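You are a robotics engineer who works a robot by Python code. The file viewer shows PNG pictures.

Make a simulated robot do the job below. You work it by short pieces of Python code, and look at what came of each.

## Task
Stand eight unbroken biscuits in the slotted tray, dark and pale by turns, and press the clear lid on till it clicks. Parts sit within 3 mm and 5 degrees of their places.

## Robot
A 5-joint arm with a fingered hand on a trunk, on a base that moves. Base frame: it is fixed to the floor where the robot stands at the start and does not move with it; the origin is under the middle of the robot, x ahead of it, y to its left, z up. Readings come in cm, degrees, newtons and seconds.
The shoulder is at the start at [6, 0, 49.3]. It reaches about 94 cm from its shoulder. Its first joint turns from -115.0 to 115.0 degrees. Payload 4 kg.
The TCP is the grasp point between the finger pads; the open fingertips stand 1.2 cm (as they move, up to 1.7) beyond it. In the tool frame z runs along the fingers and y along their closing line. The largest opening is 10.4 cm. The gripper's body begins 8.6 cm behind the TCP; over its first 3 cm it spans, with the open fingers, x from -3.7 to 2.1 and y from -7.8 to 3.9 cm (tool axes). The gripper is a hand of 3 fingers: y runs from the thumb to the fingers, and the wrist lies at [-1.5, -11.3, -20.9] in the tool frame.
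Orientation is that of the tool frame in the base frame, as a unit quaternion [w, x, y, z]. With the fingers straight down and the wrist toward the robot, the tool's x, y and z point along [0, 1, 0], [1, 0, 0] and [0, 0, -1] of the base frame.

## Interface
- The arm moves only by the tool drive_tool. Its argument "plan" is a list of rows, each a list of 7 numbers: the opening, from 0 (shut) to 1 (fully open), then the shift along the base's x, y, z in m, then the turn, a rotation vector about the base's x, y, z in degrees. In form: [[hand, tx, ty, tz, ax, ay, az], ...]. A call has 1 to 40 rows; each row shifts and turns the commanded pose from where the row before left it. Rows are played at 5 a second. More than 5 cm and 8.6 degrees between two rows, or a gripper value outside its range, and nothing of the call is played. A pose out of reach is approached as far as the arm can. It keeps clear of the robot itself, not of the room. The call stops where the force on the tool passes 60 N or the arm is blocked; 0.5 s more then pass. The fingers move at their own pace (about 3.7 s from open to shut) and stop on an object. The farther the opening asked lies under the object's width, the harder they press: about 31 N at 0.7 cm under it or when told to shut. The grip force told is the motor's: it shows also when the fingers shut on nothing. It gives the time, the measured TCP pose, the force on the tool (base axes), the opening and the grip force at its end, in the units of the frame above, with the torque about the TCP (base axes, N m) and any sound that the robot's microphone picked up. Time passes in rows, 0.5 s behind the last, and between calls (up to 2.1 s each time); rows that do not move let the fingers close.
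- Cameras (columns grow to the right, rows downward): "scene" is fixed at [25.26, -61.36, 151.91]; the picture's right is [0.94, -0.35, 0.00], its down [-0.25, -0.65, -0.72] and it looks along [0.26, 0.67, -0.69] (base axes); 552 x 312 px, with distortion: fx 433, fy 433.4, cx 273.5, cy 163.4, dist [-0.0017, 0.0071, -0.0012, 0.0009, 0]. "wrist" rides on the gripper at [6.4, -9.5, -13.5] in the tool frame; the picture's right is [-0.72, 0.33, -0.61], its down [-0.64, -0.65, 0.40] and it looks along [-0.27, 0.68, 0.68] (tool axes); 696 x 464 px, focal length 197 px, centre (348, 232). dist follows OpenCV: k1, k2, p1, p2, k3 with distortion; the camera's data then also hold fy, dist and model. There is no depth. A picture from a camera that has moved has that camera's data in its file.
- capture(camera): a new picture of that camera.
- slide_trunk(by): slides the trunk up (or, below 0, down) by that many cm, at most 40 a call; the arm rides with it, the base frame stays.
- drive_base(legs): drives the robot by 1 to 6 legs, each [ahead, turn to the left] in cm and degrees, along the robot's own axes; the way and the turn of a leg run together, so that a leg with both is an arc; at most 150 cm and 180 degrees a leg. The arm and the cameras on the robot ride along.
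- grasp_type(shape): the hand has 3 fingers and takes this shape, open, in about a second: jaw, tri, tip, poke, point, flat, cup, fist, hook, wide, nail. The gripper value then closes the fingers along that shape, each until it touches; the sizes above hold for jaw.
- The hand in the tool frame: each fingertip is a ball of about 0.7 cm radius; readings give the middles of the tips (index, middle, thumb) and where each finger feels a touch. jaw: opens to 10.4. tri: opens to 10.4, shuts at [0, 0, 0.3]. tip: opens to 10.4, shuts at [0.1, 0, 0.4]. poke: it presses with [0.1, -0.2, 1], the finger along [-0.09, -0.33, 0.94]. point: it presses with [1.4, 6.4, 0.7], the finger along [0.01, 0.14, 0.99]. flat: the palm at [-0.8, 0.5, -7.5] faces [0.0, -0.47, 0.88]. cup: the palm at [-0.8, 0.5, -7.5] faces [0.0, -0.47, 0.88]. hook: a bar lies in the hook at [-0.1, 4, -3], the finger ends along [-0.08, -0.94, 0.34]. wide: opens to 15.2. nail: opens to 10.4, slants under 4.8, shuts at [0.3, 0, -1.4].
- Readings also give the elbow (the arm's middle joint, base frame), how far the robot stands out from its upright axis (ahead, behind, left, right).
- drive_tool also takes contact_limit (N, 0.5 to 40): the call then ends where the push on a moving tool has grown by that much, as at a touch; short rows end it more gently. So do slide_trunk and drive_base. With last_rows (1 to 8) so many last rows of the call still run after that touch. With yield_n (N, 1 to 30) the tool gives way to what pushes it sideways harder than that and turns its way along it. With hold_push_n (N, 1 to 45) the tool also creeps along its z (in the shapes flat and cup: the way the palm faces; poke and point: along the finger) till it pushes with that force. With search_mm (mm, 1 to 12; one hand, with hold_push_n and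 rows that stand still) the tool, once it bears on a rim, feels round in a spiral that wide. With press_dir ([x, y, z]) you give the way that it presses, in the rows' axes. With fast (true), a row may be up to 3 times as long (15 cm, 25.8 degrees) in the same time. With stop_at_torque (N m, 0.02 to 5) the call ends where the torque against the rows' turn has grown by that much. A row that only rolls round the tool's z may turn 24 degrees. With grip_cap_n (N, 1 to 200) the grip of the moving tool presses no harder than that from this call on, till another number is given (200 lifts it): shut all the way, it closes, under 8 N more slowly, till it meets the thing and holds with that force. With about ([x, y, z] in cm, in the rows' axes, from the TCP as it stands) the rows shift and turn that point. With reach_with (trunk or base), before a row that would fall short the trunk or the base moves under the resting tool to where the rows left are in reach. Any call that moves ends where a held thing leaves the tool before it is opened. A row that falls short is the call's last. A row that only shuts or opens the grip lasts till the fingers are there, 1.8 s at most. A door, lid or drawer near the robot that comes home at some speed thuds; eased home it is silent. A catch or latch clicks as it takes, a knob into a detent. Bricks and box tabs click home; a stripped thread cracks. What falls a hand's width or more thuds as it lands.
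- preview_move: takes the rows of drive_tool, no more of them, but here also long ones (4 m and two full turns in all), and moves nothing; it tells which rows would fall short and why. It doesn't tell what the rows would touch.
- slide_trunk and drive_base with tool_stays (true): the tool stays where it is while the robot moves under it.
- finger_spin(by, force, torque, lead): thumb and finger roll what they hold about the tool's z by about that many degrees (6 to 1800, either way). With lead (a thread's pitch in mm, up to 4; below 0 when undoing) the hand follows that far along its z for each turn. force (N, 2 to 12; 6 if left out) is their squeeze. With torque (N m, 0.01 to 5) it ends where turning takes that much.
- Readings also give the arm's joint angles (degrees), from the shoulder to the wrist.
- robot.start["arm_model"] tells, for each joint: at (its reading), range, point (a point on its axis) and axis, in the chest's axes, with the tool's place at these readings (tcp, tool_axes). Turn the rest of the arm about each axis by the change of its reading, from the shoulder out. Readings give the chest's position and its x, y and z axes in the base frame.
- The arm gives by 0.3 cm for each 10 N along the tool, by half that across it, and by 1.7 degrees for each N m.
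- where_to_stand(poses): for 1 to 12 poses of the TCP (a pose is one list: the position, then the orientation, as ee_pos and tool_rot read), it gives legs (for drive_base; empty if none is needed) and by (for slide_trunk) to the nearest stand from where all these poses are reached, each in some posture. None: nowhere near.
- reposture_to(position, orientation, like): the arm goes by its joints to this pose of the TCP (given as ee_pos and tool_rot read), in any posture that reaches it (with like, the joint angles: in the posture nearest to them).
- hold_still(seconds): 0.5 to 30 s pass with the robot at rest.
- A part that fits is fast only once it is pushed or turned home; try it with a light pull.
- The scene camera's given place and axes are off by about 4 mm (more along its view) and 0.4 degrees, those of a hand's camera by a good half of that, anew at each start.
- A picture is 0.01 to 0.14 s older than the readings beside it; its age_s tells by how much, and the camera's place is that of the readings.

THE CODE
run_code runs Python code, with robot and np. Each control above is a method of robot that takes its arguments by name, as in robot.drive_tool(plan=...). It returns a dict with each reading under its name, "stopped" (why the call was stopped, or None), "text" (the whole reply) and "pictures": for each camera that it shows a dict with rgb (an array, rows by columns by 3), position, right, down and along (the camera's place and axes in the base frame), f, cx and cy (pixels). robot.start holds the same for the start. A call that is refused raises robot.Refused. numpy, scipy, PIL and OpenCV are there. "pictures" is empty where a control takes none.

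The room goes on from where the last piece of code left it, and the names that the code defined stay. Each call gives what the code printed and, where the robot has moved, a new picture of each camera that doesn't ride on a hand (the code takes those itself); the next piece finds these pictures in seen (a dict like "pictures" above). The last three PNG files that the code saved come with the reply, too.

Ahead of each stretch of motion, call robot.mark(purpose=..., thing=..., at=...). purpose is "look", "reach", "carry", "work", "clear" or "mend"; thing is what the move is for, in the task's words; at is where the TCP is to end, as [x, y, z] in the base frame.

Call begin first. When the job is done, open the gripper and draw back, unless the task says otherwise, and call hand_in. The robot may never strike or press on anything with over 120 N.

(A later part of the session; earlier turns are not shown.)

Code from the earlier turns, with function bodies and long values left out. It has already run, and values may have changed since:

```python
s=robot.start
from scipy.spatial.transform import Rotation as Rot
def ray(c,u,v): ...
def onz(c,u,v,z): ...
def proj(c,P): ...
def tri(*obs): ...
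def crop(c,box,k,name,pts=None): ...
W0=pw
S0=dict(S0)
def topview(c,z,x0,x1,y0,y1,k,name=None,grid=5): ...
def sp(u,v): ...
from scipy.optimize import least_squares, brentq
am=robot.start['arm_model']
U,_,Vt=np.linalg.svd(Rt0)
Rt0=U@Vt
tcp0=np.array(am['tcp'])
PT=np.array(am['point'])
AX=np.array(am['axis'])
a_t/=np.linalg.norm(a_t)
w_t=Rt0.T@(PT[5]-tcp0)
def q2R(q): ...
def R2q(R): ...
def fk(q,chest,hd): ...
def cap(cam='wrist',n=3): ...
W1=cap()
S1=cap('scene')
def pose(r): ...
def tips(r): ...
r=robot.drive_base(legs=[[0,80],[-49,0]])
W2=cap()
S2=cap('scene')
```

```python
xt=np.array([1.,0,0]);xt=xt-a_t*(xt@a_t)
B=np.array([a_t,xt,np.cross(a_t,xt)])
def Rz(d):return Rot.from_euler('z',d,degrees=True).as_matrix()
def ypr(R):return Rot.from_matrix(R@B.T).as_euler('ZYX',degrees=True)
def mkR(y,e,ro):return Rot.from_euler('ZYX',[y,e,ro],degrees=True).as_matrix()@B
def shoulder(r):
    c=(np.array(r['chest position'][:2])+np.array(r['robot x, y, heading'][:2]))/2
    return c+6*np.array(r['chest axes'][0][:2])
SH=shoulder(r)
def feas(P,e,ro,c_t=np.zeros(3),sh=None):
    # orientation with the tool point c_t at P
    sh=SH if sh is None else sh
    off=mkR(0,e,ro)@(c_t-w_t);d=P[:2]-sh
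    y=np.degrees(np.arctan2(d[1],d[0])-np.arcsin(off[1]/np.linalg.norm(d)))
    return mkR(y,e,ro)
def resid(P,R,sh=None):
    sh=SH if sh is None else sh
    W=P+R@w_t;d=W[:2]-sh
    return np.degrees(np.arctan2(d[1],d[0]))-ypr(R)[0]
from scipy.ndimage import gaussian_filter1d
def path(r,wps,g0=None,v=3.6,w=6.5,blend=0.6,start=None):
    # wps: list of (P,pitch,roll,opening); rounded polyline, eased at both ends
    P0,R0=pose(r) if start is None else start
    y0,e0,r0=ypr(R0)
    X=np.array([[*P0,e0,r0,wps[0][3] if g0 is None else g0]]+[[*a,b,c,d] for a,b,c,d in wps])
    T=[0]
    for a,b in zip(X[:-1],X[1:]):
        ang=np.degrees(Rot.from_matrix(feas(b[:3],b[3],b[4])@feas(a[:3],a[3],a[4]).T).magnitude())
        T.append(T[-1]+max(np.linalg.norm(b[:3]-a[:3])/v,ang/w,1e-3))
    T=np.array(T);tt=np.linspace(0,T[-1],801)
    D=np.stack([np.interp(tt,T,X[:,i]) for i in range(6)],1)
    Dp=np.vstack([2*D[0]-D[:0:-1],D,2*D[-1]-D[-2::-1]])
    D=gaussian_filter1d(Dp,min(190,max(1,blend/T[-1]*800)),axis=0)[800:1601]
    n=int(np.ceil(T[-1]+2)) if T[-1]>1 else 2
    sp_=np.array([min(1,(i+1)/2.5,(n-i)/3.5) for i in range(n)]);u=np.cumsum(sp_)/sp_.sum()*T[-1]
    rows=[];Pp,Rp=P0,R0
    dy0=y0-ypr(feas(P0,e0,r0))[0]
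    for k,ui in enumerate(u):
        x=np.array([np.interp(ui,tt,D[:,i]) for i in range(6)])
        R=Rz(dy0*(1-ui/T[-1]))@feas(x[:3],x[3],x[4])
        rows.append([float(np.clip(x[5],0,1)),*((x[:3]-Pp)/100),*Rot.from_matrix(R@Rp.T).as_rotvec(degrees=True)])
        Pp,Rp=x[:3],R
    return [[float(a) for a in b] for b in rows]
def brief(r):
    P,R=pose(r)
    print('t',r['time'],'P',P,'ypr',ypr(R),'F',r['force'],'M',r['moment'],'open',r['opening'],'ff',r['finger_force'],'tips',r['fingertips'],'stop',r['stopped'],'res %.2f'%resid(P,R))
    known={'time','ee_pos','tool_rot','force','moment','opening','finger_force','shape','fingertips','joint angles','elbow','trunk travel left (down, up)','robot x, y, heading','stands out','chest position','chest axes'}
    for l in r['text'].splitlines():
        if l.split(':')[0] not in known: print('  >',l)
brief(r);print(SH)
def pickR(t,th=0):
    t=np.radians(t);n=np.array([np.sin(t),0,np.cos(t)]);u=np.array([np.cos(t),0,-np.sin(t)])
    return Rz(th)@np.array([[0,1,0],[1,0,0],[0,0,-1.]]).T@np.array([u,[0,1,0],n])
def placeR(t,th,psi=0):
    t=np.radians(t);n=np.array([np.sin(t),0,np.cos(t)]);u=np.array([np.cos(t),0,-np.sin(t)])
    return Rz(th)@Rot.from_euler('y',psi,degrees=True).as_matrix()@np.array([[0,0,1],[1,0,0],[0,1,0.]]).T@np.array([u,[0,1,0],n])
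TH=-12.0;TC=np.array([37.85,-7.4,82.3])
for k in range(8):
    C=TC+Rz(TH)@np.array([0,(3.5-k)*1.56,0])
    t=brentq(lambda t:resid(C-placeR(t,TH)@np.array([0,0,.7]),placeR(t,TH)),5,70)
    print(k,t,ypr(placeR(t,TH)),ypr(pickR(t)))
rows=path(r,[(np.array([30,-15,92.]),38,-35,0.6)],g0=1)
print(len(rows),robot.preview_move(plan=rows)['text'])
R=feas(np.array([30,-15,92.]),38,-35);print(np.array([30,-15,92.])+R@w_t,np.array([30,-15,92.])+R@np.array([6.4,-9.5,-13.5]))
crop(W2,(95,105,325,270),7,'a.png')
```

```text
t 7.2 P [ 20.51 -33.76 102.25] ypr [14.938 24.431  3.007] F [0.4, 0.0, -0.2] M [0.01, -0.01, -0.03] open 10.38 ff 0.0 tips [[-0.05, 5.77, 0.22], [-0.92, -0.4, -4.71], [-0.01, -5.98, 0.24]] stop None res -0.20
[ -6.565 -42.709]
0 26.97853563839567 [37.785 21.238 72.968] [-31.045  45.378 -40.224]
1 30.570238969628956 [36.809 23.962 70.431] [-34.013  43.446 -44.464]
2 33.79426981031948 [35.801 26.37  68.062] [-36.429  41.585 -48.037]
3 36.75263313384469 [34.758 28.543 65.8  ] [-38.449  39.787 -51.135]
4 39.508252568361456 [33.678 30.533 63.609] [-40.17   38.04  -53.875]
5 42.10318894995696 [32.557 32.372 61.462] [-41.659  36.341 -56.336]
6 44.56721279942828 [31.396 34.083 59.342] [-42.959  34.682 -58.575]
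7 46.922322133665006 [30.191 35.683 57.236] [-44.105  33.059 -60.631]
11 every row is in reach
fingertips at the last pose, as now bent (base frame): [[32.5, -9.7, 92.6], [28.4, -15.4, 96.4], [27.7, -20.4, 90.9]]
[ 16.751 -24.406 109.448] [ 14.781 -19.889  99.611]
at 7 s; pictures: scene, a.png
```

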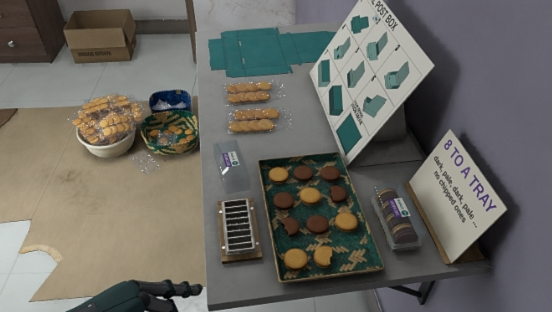

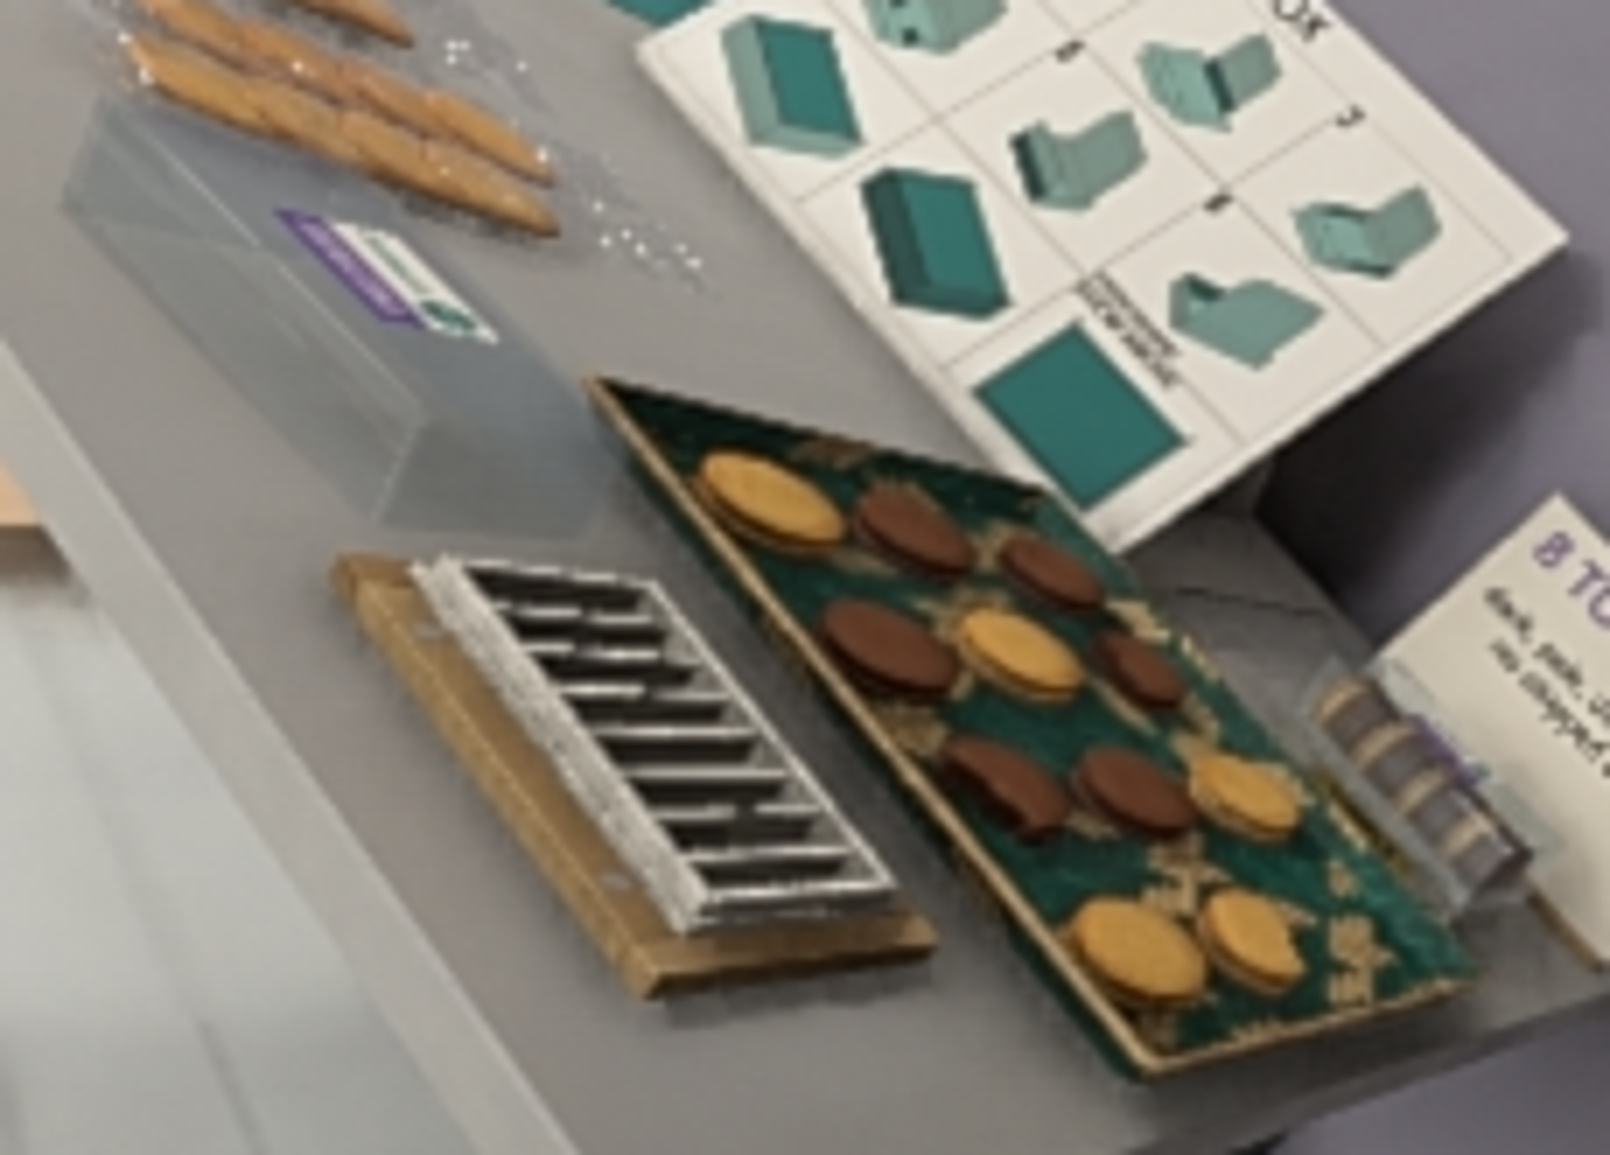

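```python
V={}
def snap(name,r):
    V[name]=dict(w=cap(),s=cap('scene'),r=r);return V[name]
V['2']=dict(w=W2,s=S2,r=r)
rows=path(r,[(np.array([32,-13.5,91.5]),38,-35,0.6)],g0=1)
print(robot.preview_move(plan=rows)['text'])
r=robot.drive_tool(plan=rows);brief(r);snap('3',r)
r=robot.slide_trunk(by=36,tool_stays=True);print(r['text']);brief(r);snap('4',r)
print(shoulder(V['3']['r']),shoulder(r))
crop(V['4']['w'],(0,0,696,464),2,'a.png')
```

```text
every row is in reach
fingertips at the last pose, as now bent (base frame): [[34.5, -8.2, 92.1], [30.4, -13.8, 95.9], [29.7, -18.9, 90.4]]
t 9.7 P [ 32.17 -13.38  91.41] ypr [ 38.124  38.075 -35.09 ] F [-0.5, 0.3, 0.1] M [-0.01, -0.04, -0.03] open 6.3 ff 0.0 tips [[0.02, 3.87, 0.46], [-0.92, -0.4, -4.71], [0.04, -3.92, 0.3]] stop None res -0.09
  > joints allow a turn about the tool's z of: [0.0, 0.0]
time: 12.5
ee_pos: [32.14, -13.41, 91.27]
tool_rot: [0.243, 0.221, 0.944, 0.019]
force: [-0.1, -1.4, 0.1]
moment: [0.01, -0.01, 0.0]
opening: 6.3
finger_force: 0.0
shape: tip
fingertips: [[0.02, 3.87, 0.46], [-0.92, -0.4, -4.71], [0.04, -3.92, 0.3]]
joint angles: [43.5, 5.0, 0.0, 46.3, 0.0, 76.7, -35.0]
elbow: [-0.87, -38.42, 83.72]
out of reach, approached as far as the arm can: row 1
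trunk travel left (down, up): [-1.5, 97.5]
robot x, y, heading: [-7.54, -48.62, 81.6]
stands out: [46.2, 28.6, 32.6, 36.2]
chest position: [-7.26, -48.56, 50.19]
chest axes: [[0.146, 0.9893, 0.0], [-0.9893, 0.146, 0.0], [0.0, 0.0, 1.0]]
t 12.5 P [ 32.14 -13.41  91.27] ypr [ 38.104  38.129 -34.95 ] F [-0.1, -1.4, 0.1] M [0.01, -0.01, 0.0] open 6.3 ff 0.0 tips [[0.02, 3.87, 0.46], [-0.92, -0.4, -4.71], [0.04, -3.92, 0.3]] stop None res -0.09
  > out of reach, approached as far as the arm can: row 1
[ -6.544 -42.634] [ -6.524 -42.654]
at 13 s; pictures: scene, a.png
```

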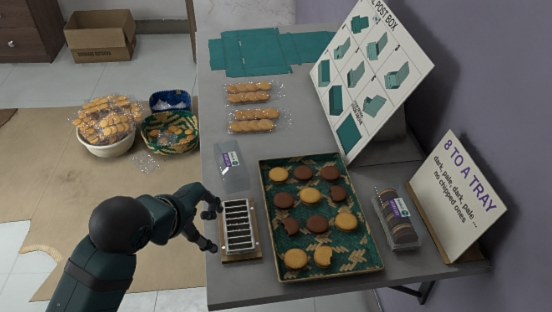

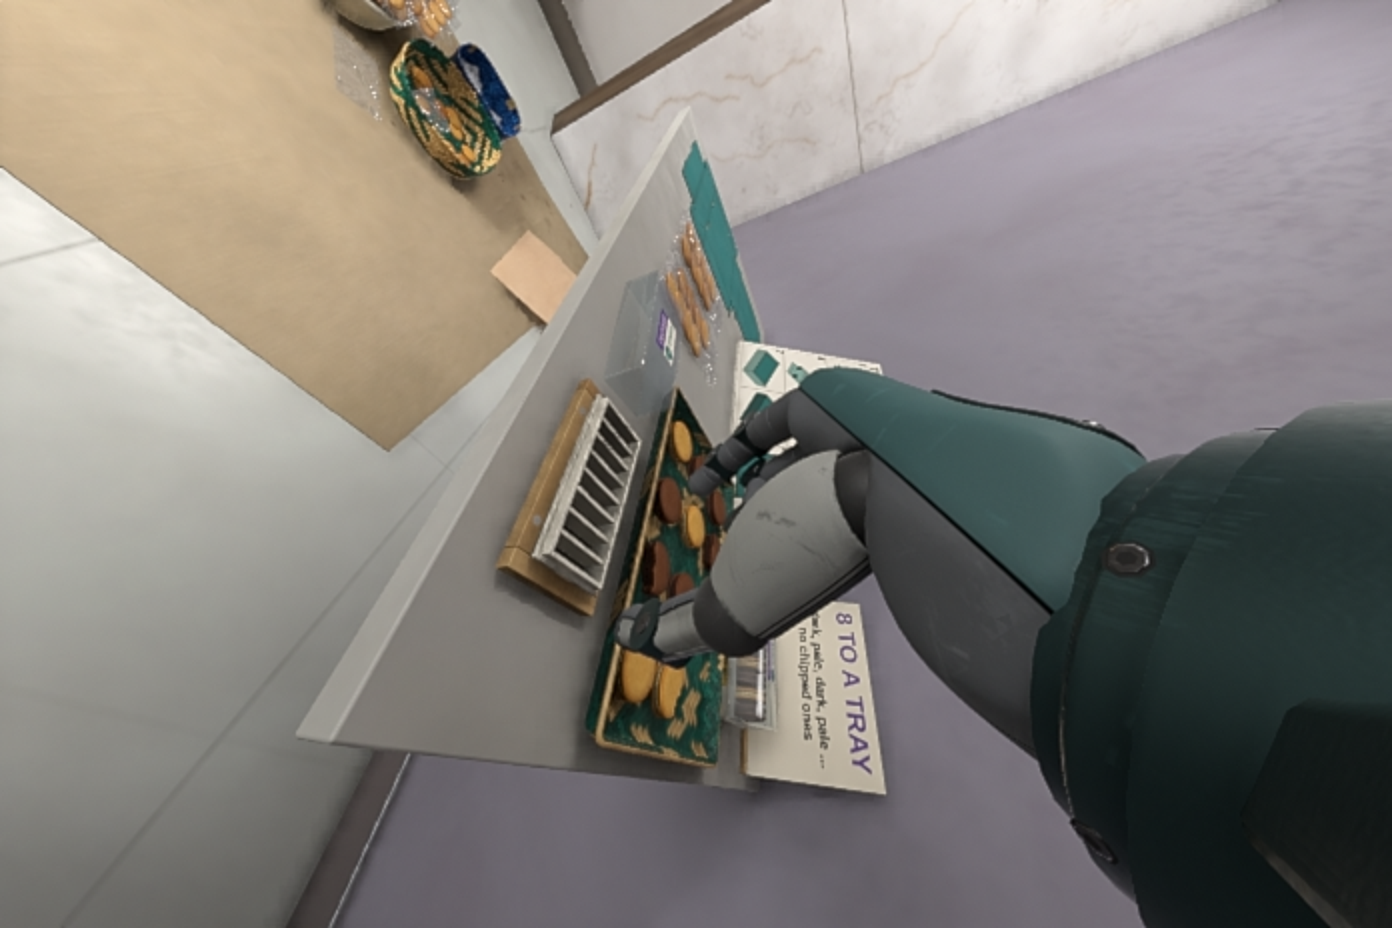

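```python
print(V['3']['r']['text'])
SH=np.array([-6.54,-42.66])
for P,e,ro in [([51.2,4.1,83],45.4,-40.2),([62.5,.3,86],33,-60.6),([43,-4,88],43,-38),([39,-2,83],21.2,73)]:
    rows=path(r,[(np.array(P,float),e,ro,0.6)])
    print(P,len(rows),robot.preview_move(plan=rows)['text'])
crop(V['4']['w'],(235,125,365,320),6,'a.png')
```

```text
time: 9.7
ee_pos: [32.17, -13.38, 91.41]
tool_rot: [0.244, 0.22, 0.944, 0.019]
force: [-0.5, 0.3, 0.1]
moment: [-0.01, -0.04, -0.03]
opening: 6.3
finger_force: 0.0
shape: tip
fingertips: [[0.02, 3.87, 0.46], [-0.92, -0.4, -4.71], [0.04, -3.92, 0.3]]
joint angles: [43.5, 7.5, 0.0, 40.7, 0.0, 79.9, -35.0]
elbow: [0.06, -37.5, 82.43]
joints allow a turn about the tool's z of: [0.0, 0.0]
trunk travel left (down, up): [-0.6, 98.4]
robot x, y, heading: [-7.54, -48.62, 81.6]
stands out: [46.2, 28.6, 32.6, 36.2]
chest position: [-7.3, -48.52, 49.33]
chest axes: [[0.146, 0.9893, 0.0001], [-0.9893, 0.146, -0.0001], [-0.0001, -0.0001, 1.0]]
[51.2, 4.1, 83] 10 would fall short: row 4, 5, 6, 7, 8, 9, 10 (row 4: the arm is stretched; short by 2.1 cm and 1.0 degrees; the last pose is in reach with the trunk moved by 30.0 cm; with reach_with the robot looks for a place from which the rows are in reach)
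fingertips at the last pose, as now bent (base frame): [[52.5, 7.7, 82.6], [49.8, 4.1, 87.6], [50.0, 0.3, 82.8]]
[62.5, 0.3, 86] 12 would fall short: row 4, 5, 6, 7, 8, 9, 10, 11, 12 (row 4: the arm is stretched; short by 0.8 cm and 0.0 degrees; the last pose is in reach with the trunk moved by 25.0 cm; with reach_with the robot looks for a place from which the rows are in reach)
fingertips at the last pose, as now bent (base frame): [[63.5, 4.0, 85.7], [59.6, 0.5, 89.9], [61.8, -3.6, 85.8]]
[43, -4, 88] 7 would fall short: row 4, 5, 6, 7 (row 4: the arm is stretched; short by 2.5 cm and 1.0 degrees; the last pose is in reach with the trunk moved by 15.0 cm; with reach_with the robot looks for a place from which the rows are in reach)
fingertips at the last pose, as now bent (base frame): [[44.5, -0.4, 87.8], [41.5, -4.1, 92.6], [41.6, -7.7, 87.5]]
[39, -2, 83] 19 every row is in reach
fingertips at the last pose, as now bent (base frame): [[42.9, -2.5, 82.9], [37.7, -6.5, 84.3], [35.3, -1.0, 82.9]]
at 13 s; pictures: scene, a.png
```

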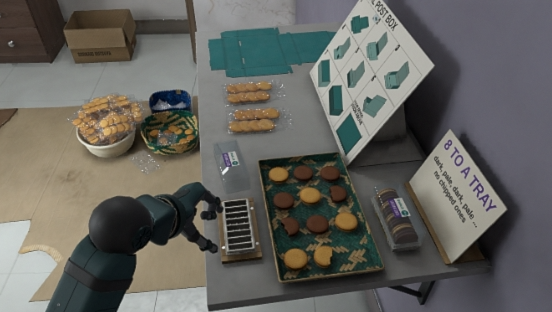

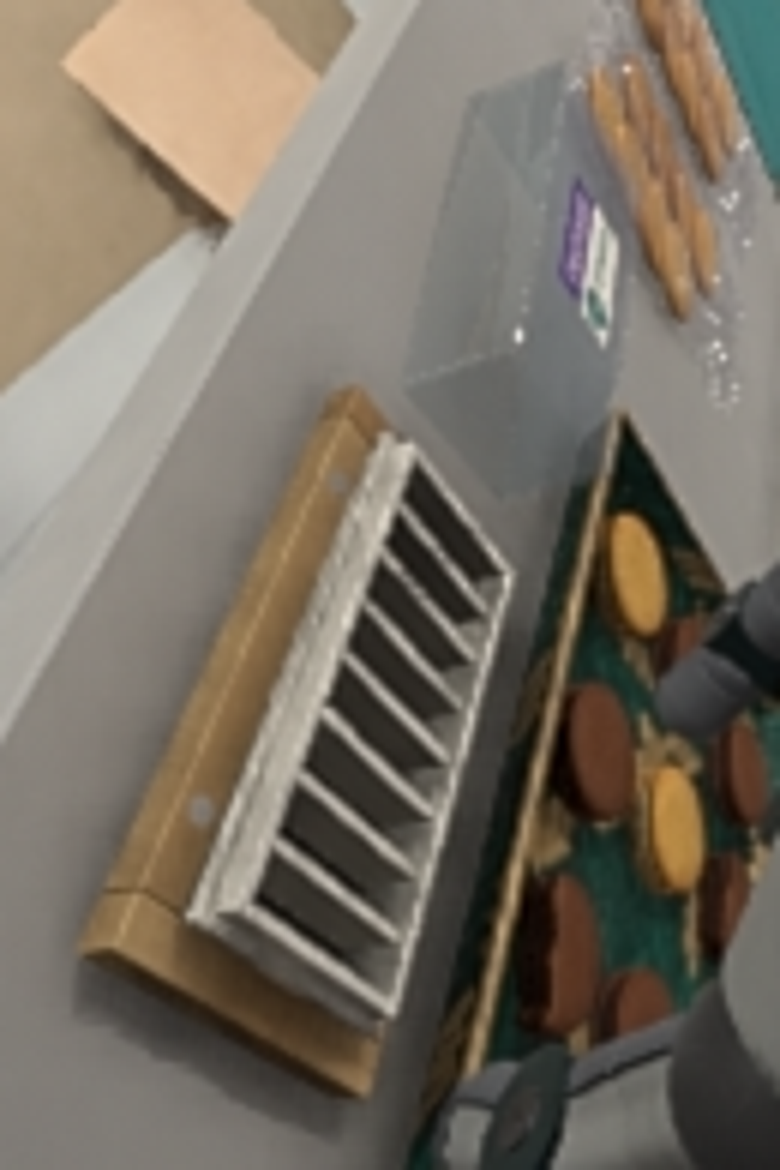

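```python
r=robot.slide_trunk(by=35,tool_stays=True,contact_limit=25);print(r['text'])
```

```text
time: 17.4
ee_pos: [32.14, -13.41, 91.27]
tool_rot: [0.243, 0.221, 0.944, 0.019]
force: [-1.1, 0.5, -0.4]
moment: [-0.03, 0.02, 0.0]
opening: 6.3
finger_force: 0.1
shape: tip
fingertips: [[0.02, 3.87, 0.46], [-0.92, -0.4, -4.71], [0.04, -3.92, 0.3]]
joint angles: [43.5, 5.1, 0.0, 46.3, 0.0, 76.7, -35.0]
elbow: [-0.87, -38.42, 83.72]
out of reach, approached as far as the arm can: row 1
trunk travel left (down, up): [-1.5, 97.5]
robot x, y, heading: [-7.54, -48.62, 81.6]
stands out: [46.2, 28.6, 32.6, 36.2]
chest position: [-7.26, -48.56, 50.19]
chest axes: [[0.146, 0.9893, 0.0], [-0.9893, 0.146, 0.0], [0.0, 0.0, 1.0]]
at 17 s; pictures: scene
```

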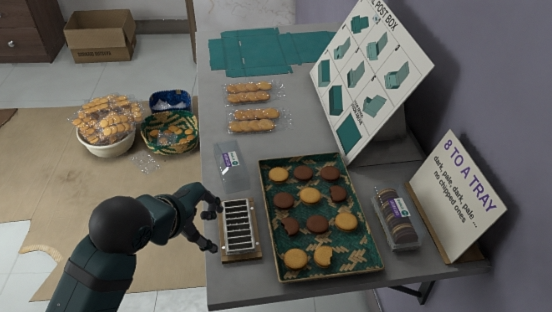

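```python
r=robot.slide_trunk(by=33);brief(r);snap('5',r);print(r['chest position'],shoulder(r))
rows=path(r,[(np.array([47.5,-2.5,89.5]),44,-39,0.6)])
pv=robot.preview_move(plan=rows)['text'];print(len(rows),pv)
if pv.startswith('every'):
    r=robot.drive_tool(plan=rows);brief(r);snap('6',r);print(r['chest position'],shoulder(r),r['joint angles'])
    crop(V['6']['w'],(100,80,450,400),4,'a.png')
```

```text
t 21.8 P [ 32.17 -13.46 124.16] ypr [ 38.104  38.129 -34.95 ] F [0.8, -0.7, 0.0] M [0.0, 0.01, 0.06] open 6.3 ff 0.1 tips [[0.02, 3.87, 0.46], [-0.92, -0.4, -4.71], [0.04, -3.92, 0.3]] stop None res -0.23
[-7.23, -48.47, 83.1] [ -6.509 -42.609]
13 every row is in reach
fingertips at the last pose, as now bent (base frame): [[49.0, 1.1, 89.3], [46.0, -2.5, 94.2], [46.0, -6.2, 89.2]]
t 24.9 P [47.48 -2.4  89.65] ypr [ 37.475  44.003 -38.789] F [-0.3, -0.2, -0.5] M [0.0, -0.01, -0.05] open 6.3 ff 0.1 tips [[0.02, 3.87, 0.46], [-0.92, -0.4, -4.71], [0.04, -3.92, 0.3]] stop None res 0.12
  > joints allow a turn about the tool's z of: [0.0, 0.0]
[-7.23, -48.48, 83.07] [ -6.509 -42.614] [44.0, 24.3, 0.0, 78.1, 0.0, 31.6, -38.7]
at 25 s; pictures: scene, a.png
```

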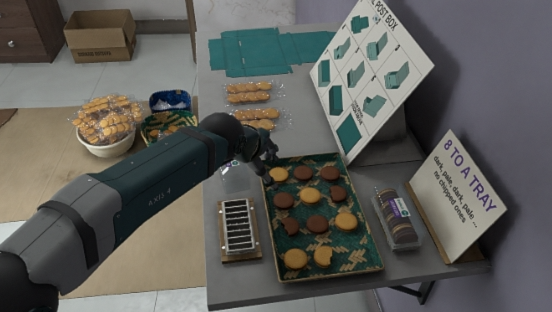

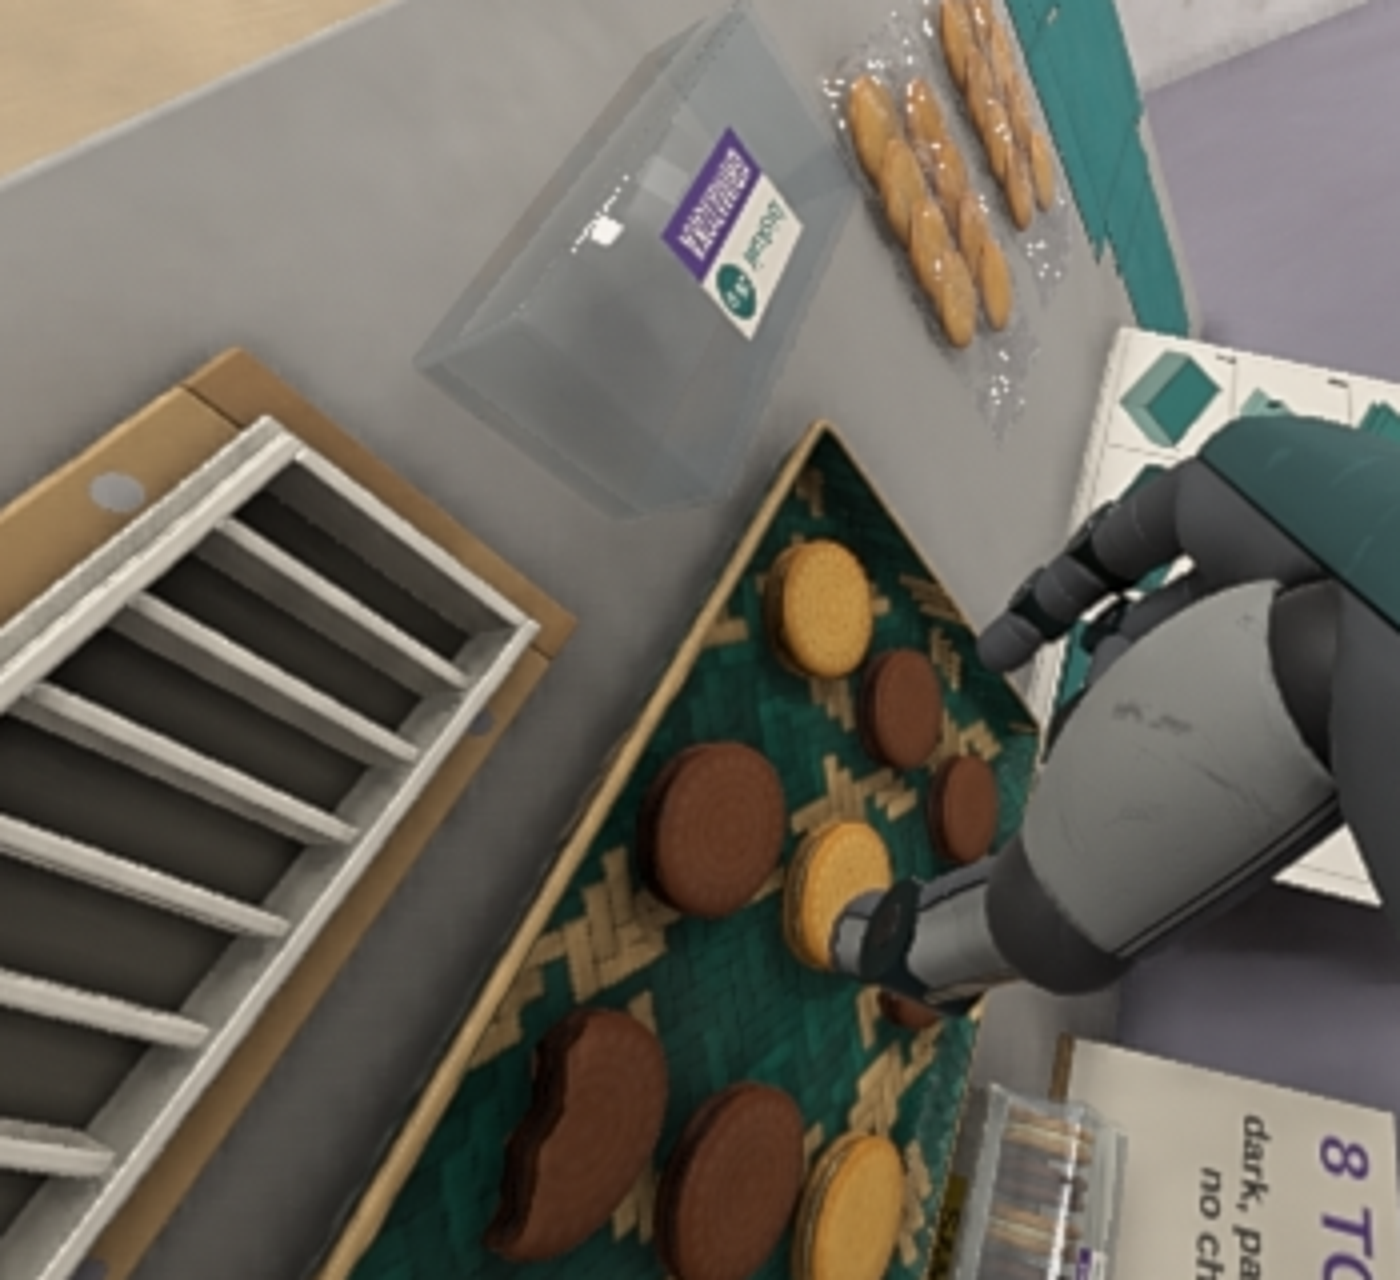

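```python
crop(V['6']['w'],(0,150,280,464),5,'a.png')
c=V['5']['w'];print(proj(c,[[38,-7,82],[55,-8,80],[42,10,82],[28,-21,79]]))
crop(c,(60,190,290,400),7,'b.png')
crop(V['6']['w'],(240,175,380,330),9,'c.png')
```

```text
[[171.092 265.698]
 [234.642 287.323]
 [216.568 207.423]
 [ 34.066 344.238]]
at 25 s; pictures: a.png, b.png, c.png
```

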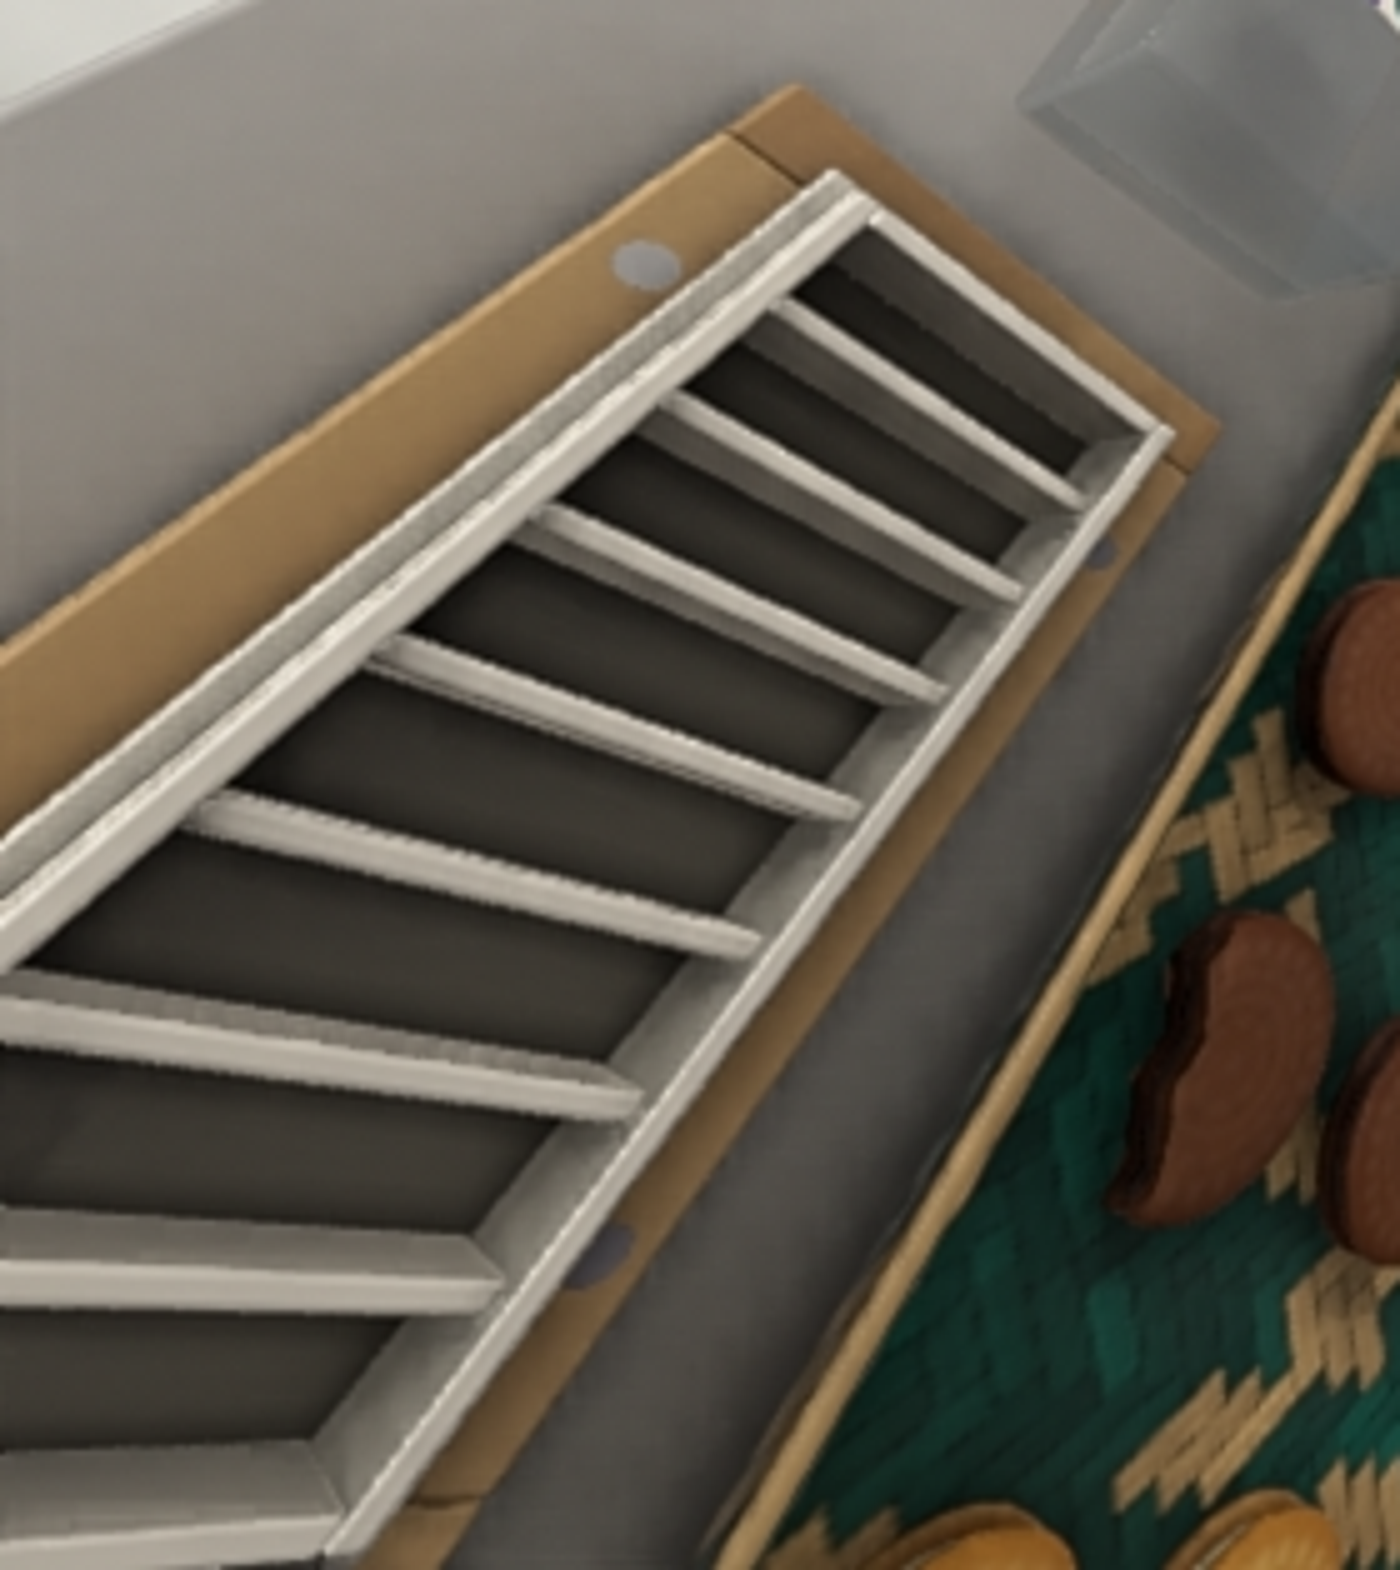

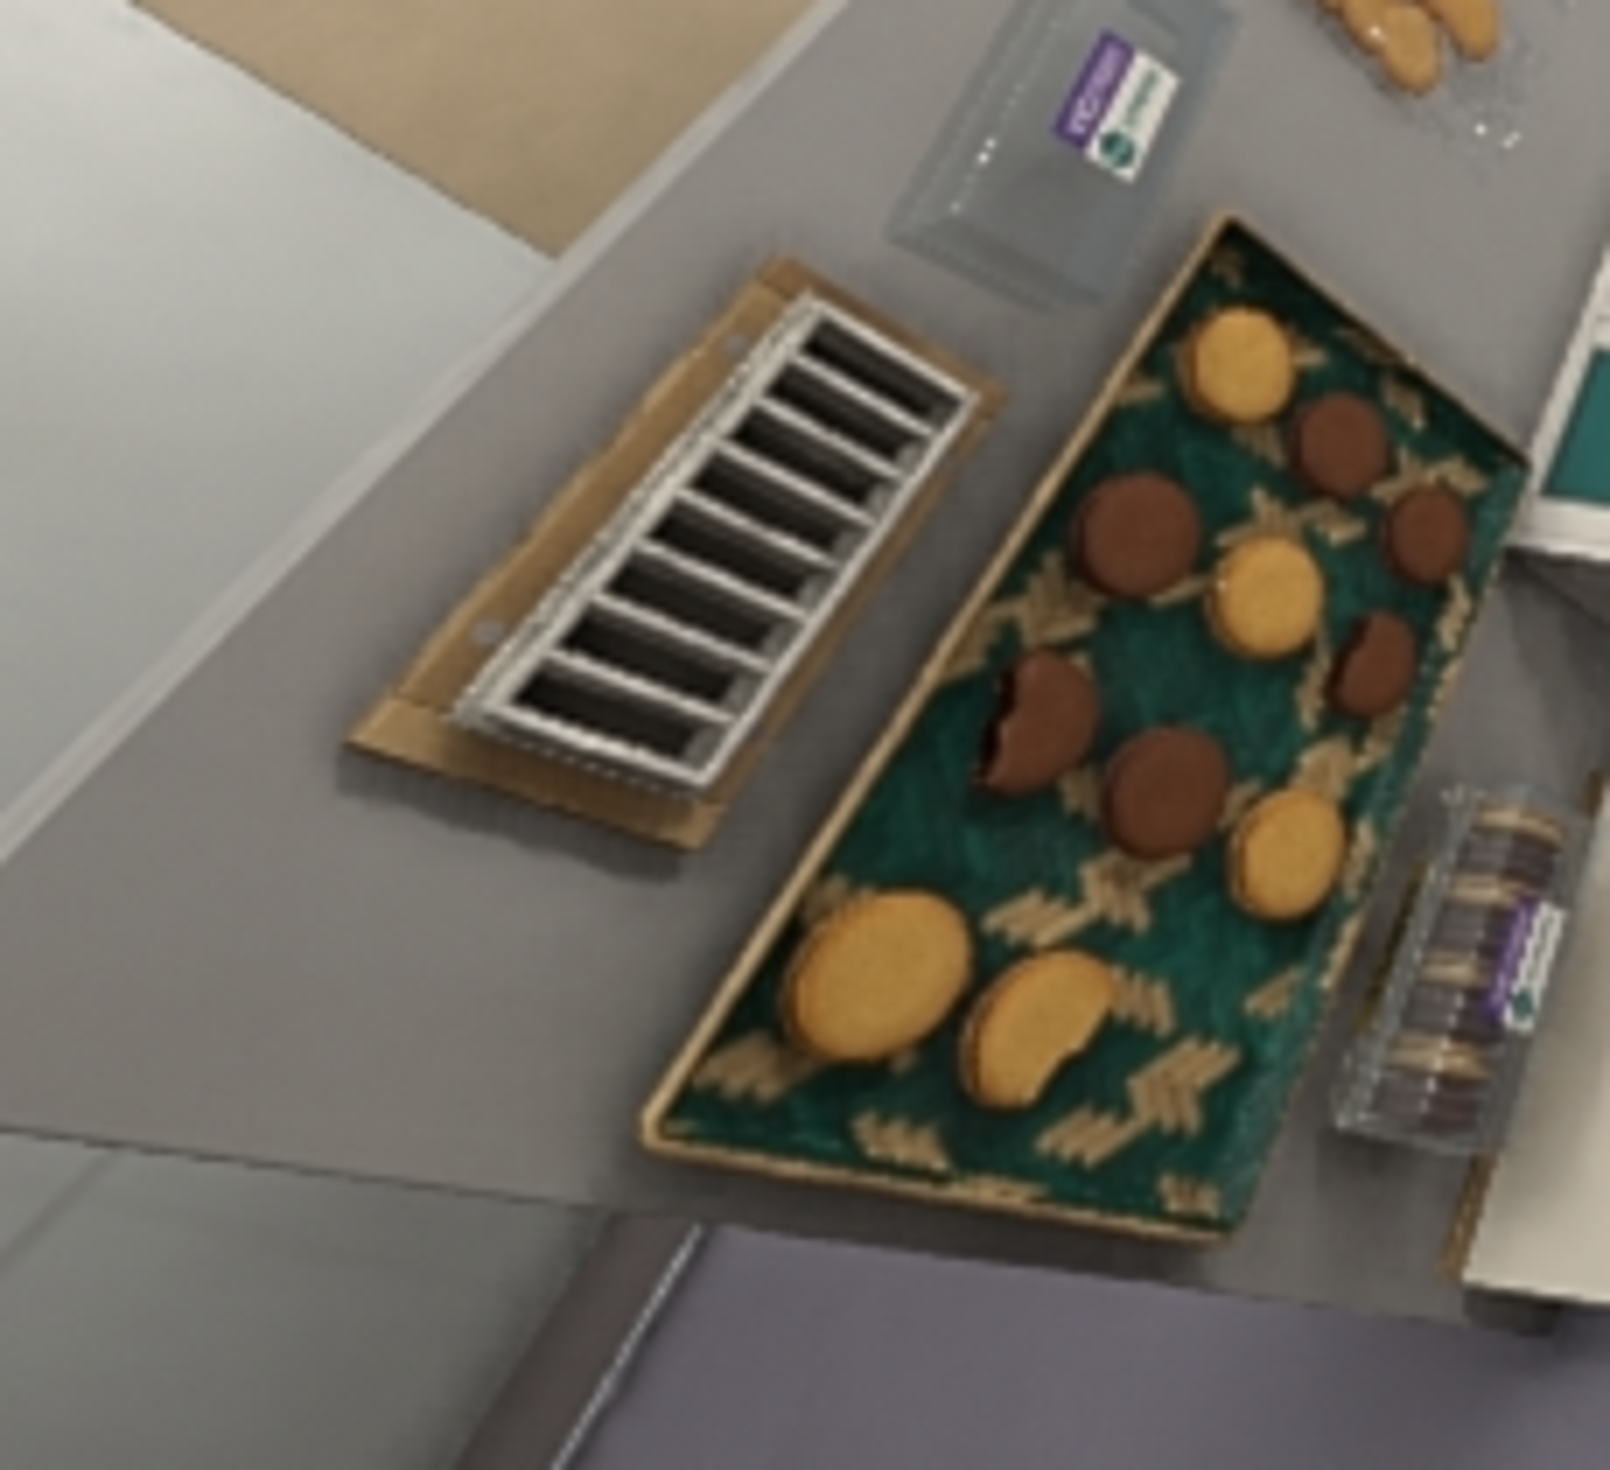

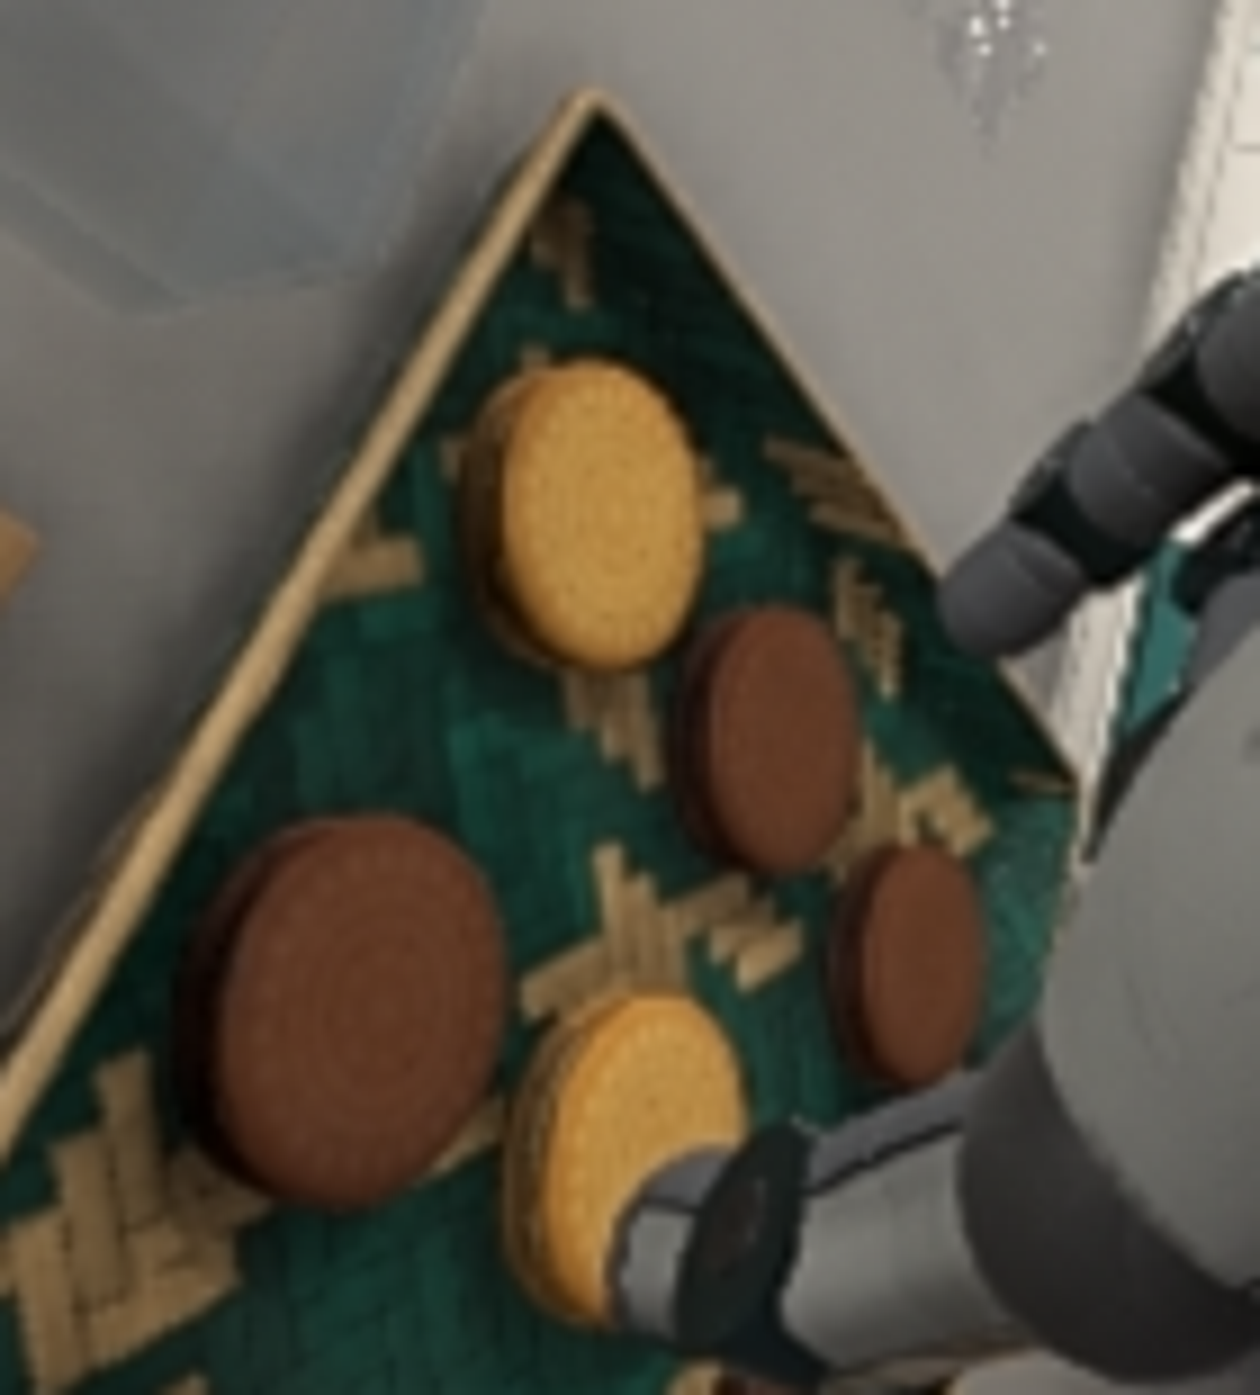

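```python
V['0']=dict(w=W0,s=S0,r=robot.start)
OBS={}
def add(v,org,k,d):
    for n,(u,w_) in d.items(): OBS[(v,n)]=np.array([org[0]+u/k-.5,org[1]+w_/k-.5])
add('6',(0,150),5,dict(tFL=(862,192),tFR=(1176,431),bFL=(797,85),bFR=(1221,425),sFL=(646,265),d1=(1085,499),d2=(1024,591),d3=(950,692),d4=(862,808),d5=(760,942),d6=(643,1098),d7=(503,1282)))
add('6',(100,80),4,dict(lPN=(662,236),lPF=(730,127),lWF=(803,226),lWN=(750,339),kFL=(823,425),post=(1122,327)))
add('5',(60,190),7,dict(tFL=(815,293),tFR=(982,395),tNR=(708,787),tNL=(480,706),bFL=(782,253),bFR=(1008,390),bNR=(697,850),bNL=(345,741),sFL=(735,342),sNL=(487,631),lPN=(1052,134),lPF=(1108,30),lWF=(1180,75),lWN=(1130,183),kFL=(1228,217),kNL=(648,1137),kNR=(1225,1240),kFR=(1530,462)))
add('4',(235,125),6,dict(tFL=(408,441),tFR=(516,572),tNR=(393,1018),tNL=(228,905),bFL=(358,386),bNR=(368,1097),sFL=(337,481),sNL=(201,811),lPN=(560,283),lPF=(579,178),lWF=(620,235),lWN=(604,346),kFL=(620,412),d1=(487,612),d2=(475,660),d3=(462,708),d4=(448,760),d5=(433,816),d6=(416,876),d7=(399,940)))
add('4',(0,0),2,dict(post=(739,341),kNL=(601,740)))
add('2',(95,105),7,dict(tFL=(445,558),tFR=(655,583),tNR=(893,888),tNL=(700,899),bNL=(645,982),bNR=(938,945),bFL=(340,553),sFL=(429,630),sNL=(615,882),lPF=(275,210),lPN=(385,321),lWN=(499,341),lWF=(386,232),kFL=(590,378),kNL=(1148,1066),kNR=(1480,985),kFR=(1047,492),post=(636,49)))
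add('S',(205,130),9,dict(tFL=(155,643),tFR=(387,615),tNR=(448,1065),tNL=(192,1098),sFL=(140,736),sNL=(166,1058),lPF=(152,210),lWF=(272,190),lWN=(313,313),lPN=(190,336),bNL=(150,1185),bNR=(515,1145),bFL=(108,638),bFR=(432,603),kFL=(484,273)))
add('S',(190,120),6,dict(kNL=(540,972),kNR=(1163,890),kFR=(890,196)))
add('S',(0,0),3,dict(post=(928,218)))
add('0',(0,0),2,dict(kNL=(164,508),kNR=(112,304)))
def corr(c,dp,dr,dP=np.zeros(3),dR=np.zeros(3)):
    # dp,dr: mount error in the camera's axes; dP,dR: reading noise in base axes
    M=np.array([c['right'],c['down'],c['along']]).T
    U,_,Vt=np.linalg.svd(M);M=U@Vt
    M2=Rot.from_rotvec(np.radians(dR)).as_matrix()@M@Rot.from_rotvec(np.radians(dr)).as_matrix()
    o=dict(c);o['position']=c['position']+M@dp+dP;o['right'],o['down'],o['along']=M2.T
    o['cx']=c['cx']-PP;o['cy']=c['cy']-PP
    return o
PP=0.5
def BA():
    names=sorted({n for v,n in OBS});vs=sorted({v for v,n in OBS}-{'S'})
    cam=lambda v:S0 if v=='S' else V[v]['w']
    X0=[tri(*[(cam(v),*OBS[(v,n)]) for v in vs+['S'] if (v,n) in OBS])[0] for n in names]
    def cams(x):
        C={'S':corr(S0,x[6:9],x[9:12])}
        for i,v in enumerate(vs):C[v]=corr(V[v]['w'],x[0:3],x[3:6],x[12+6*i:15+6*i],x[15+6*i:18+6*i])
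        return C
    m=12+6*len(vs)
    sig=np.array([.2]*3+[.25]*3+[.4]*3+[.4]*3+([.08]*3+[.1]*3)*len(vs))
    def f(x):
        C=cams(x);X=dict(zip(names,x[m:].reshape(-1,3)))
        return np.concatenate([(proj(C[v],X[n])[0]-o)/.5 for (v,n),o in OBS.items()]+[x[:m]/sig])
    so=least_squares(f,np.r_[np.zeros(m),np.ravel(X0)],loss='soft_l1',f_scale=2)
    x=so.x;sd=np.sqrt(np.diag(np.linalg.inv(so.jac.T@so.jac)))
    e=f(x)[:2*len(OBS)].reshape(-1,2)*.5
    print('rms',np.sqrt((e**2).mean()),[(k,ee) for k,ee in zip(OBS,e) if np.abs(ee).max()>1])
    print('wrist',x[:6],sd[:6]);print('scene',x[6:12]);print(dict(zip(vs,x[12:m].reshape(-1,6))))
    return x,cams(x),dict(zip(names,x[m:].reshape(-1,3)))
xc,CAM,LM=BA()
for n,P in LM.items():print(n,P,Rz(12)@(P-TC))
for v in '02456':
    P,R=pose(V[v]['r']);print(R.T@(V[v]['w']['position']-P),R.T@V[v]['w']['along'])
```

```text
rms 0.29438081648460995 [(('5', 'tFL'), array([0.729, 1.267]))]
wrist [-0.009 -0.057  0.097  0.275  0.076 -0.044] [0.134 0.117 0.124 0.169 0.124 0.149]
scene [-0.162 -0.138 -0.067  0.168 -0.116 -0.011]
{'0': array([ 0.028, -0.028, -0.   , -0.013,  0.016, -0.019]), '2': array([-0.072, -0.003, -0.002, -0.034, -0.013,  0.07 ]), '4': array([ 0.011, -0.021,  0.047,  0.096, -0.021, -0.033]), '5': array([ 0.01 ,  0.012, -0.047, -0.019,  0.007,  0.026]), '6': array([ 0.023,  0.036, -0.004, -0.018,  0.02 , -0.019])}
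bFL [35.574  1.563 80.832] [-4.09   8.294 -1.468]
bFR [43.277  0.031 80.728] [ 3.764  8.397 -1.572]
bNL [ 32.194 -13.614  80.674] [-4.24  -7.254 -1.626]
bNR [ 40.007 -15.316  80.801] [ 3.756 -7.295 -1.499]
d1 [41.043 -2.518 81.783] [ 2.109  5.439 -0.517]
d2 [40.823 -4.112 81.74 ] [ 2.224  3.834 -0.56 ]
d3 [40.488 -5.698 81.767] [ 2.226  2.214 -0.533]
d4 [40.121 -7.291 81.803] [ 2.198  0.579 -0.497]
d5 [39.762 -8.872 81.821] [ 2.177 -1.043 -0.479]
d6 [ 39.441 -10.446  81.791] [ 2.189 -2.649 -0.509]
d7 [ 39.094 -12.004  81.794] [ 2.174 -4.245 -0.506]
kFL [48.098  9.697 81.695] [ 6.47  18.854 -0.605]
kFR [66.924  5.473 81.799] [25.762 18.637 -0.501]
kNL [ 41.054 -22.226  81.874] [  6.216 -13.836  -0.426]
kNR [ 60.173 -26.481  81.871] [ 25.802 -14.023  -0.429]
lPF [40.092 12.608 84.026] [-1.967 20.037  1.726]
lPN [39.729  7.893 84.009] [-1.342 15.349  1.709]
lWF [43.285 12.902 83.766] [ 1.095 20.989  1.466]
lWN [42.891  7.832 83.854] [ 1.763 15.947  1.554]
post [75.829 42.335 80.486] [26.809 56.544 -1.814]
sFL [35.452 -1.62  80.945] [-3.548  5.155 -1.355]
sNL [ 33.507 -10.703  80.936] [-3.561 -4.134 -1.364]
tFL [36.562  0.15  81.959] [-2.829  7.118 -0.341]
tFR [41.832 -0.933 82.03 ] [ 2.55   7.154 -0.27 ]
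tNL [ 33.704 -12.612  82.01 ] [-2.971 -5.96  -0.29 ]
tNR [ 39.066 -13.763  81.976] [ 2.513 -5.971 -0.324]
[  6.459  -9.419 -13.543] [-0.269  0.683  0.679]
[  6.373  -9.336 -13.46 ] [-0.269  0.684  0.678]
[  6.406  -9.395 -13.351] [-0.269  0.684  0.678]
[  6.295  -9.331 -13.636] [-0.27   0.684  0.677]
[  6.31   -9.46  -13.478] [-0.266  0.685  0.678]
at 25 s; pictures: none, as the robot has not moved
```

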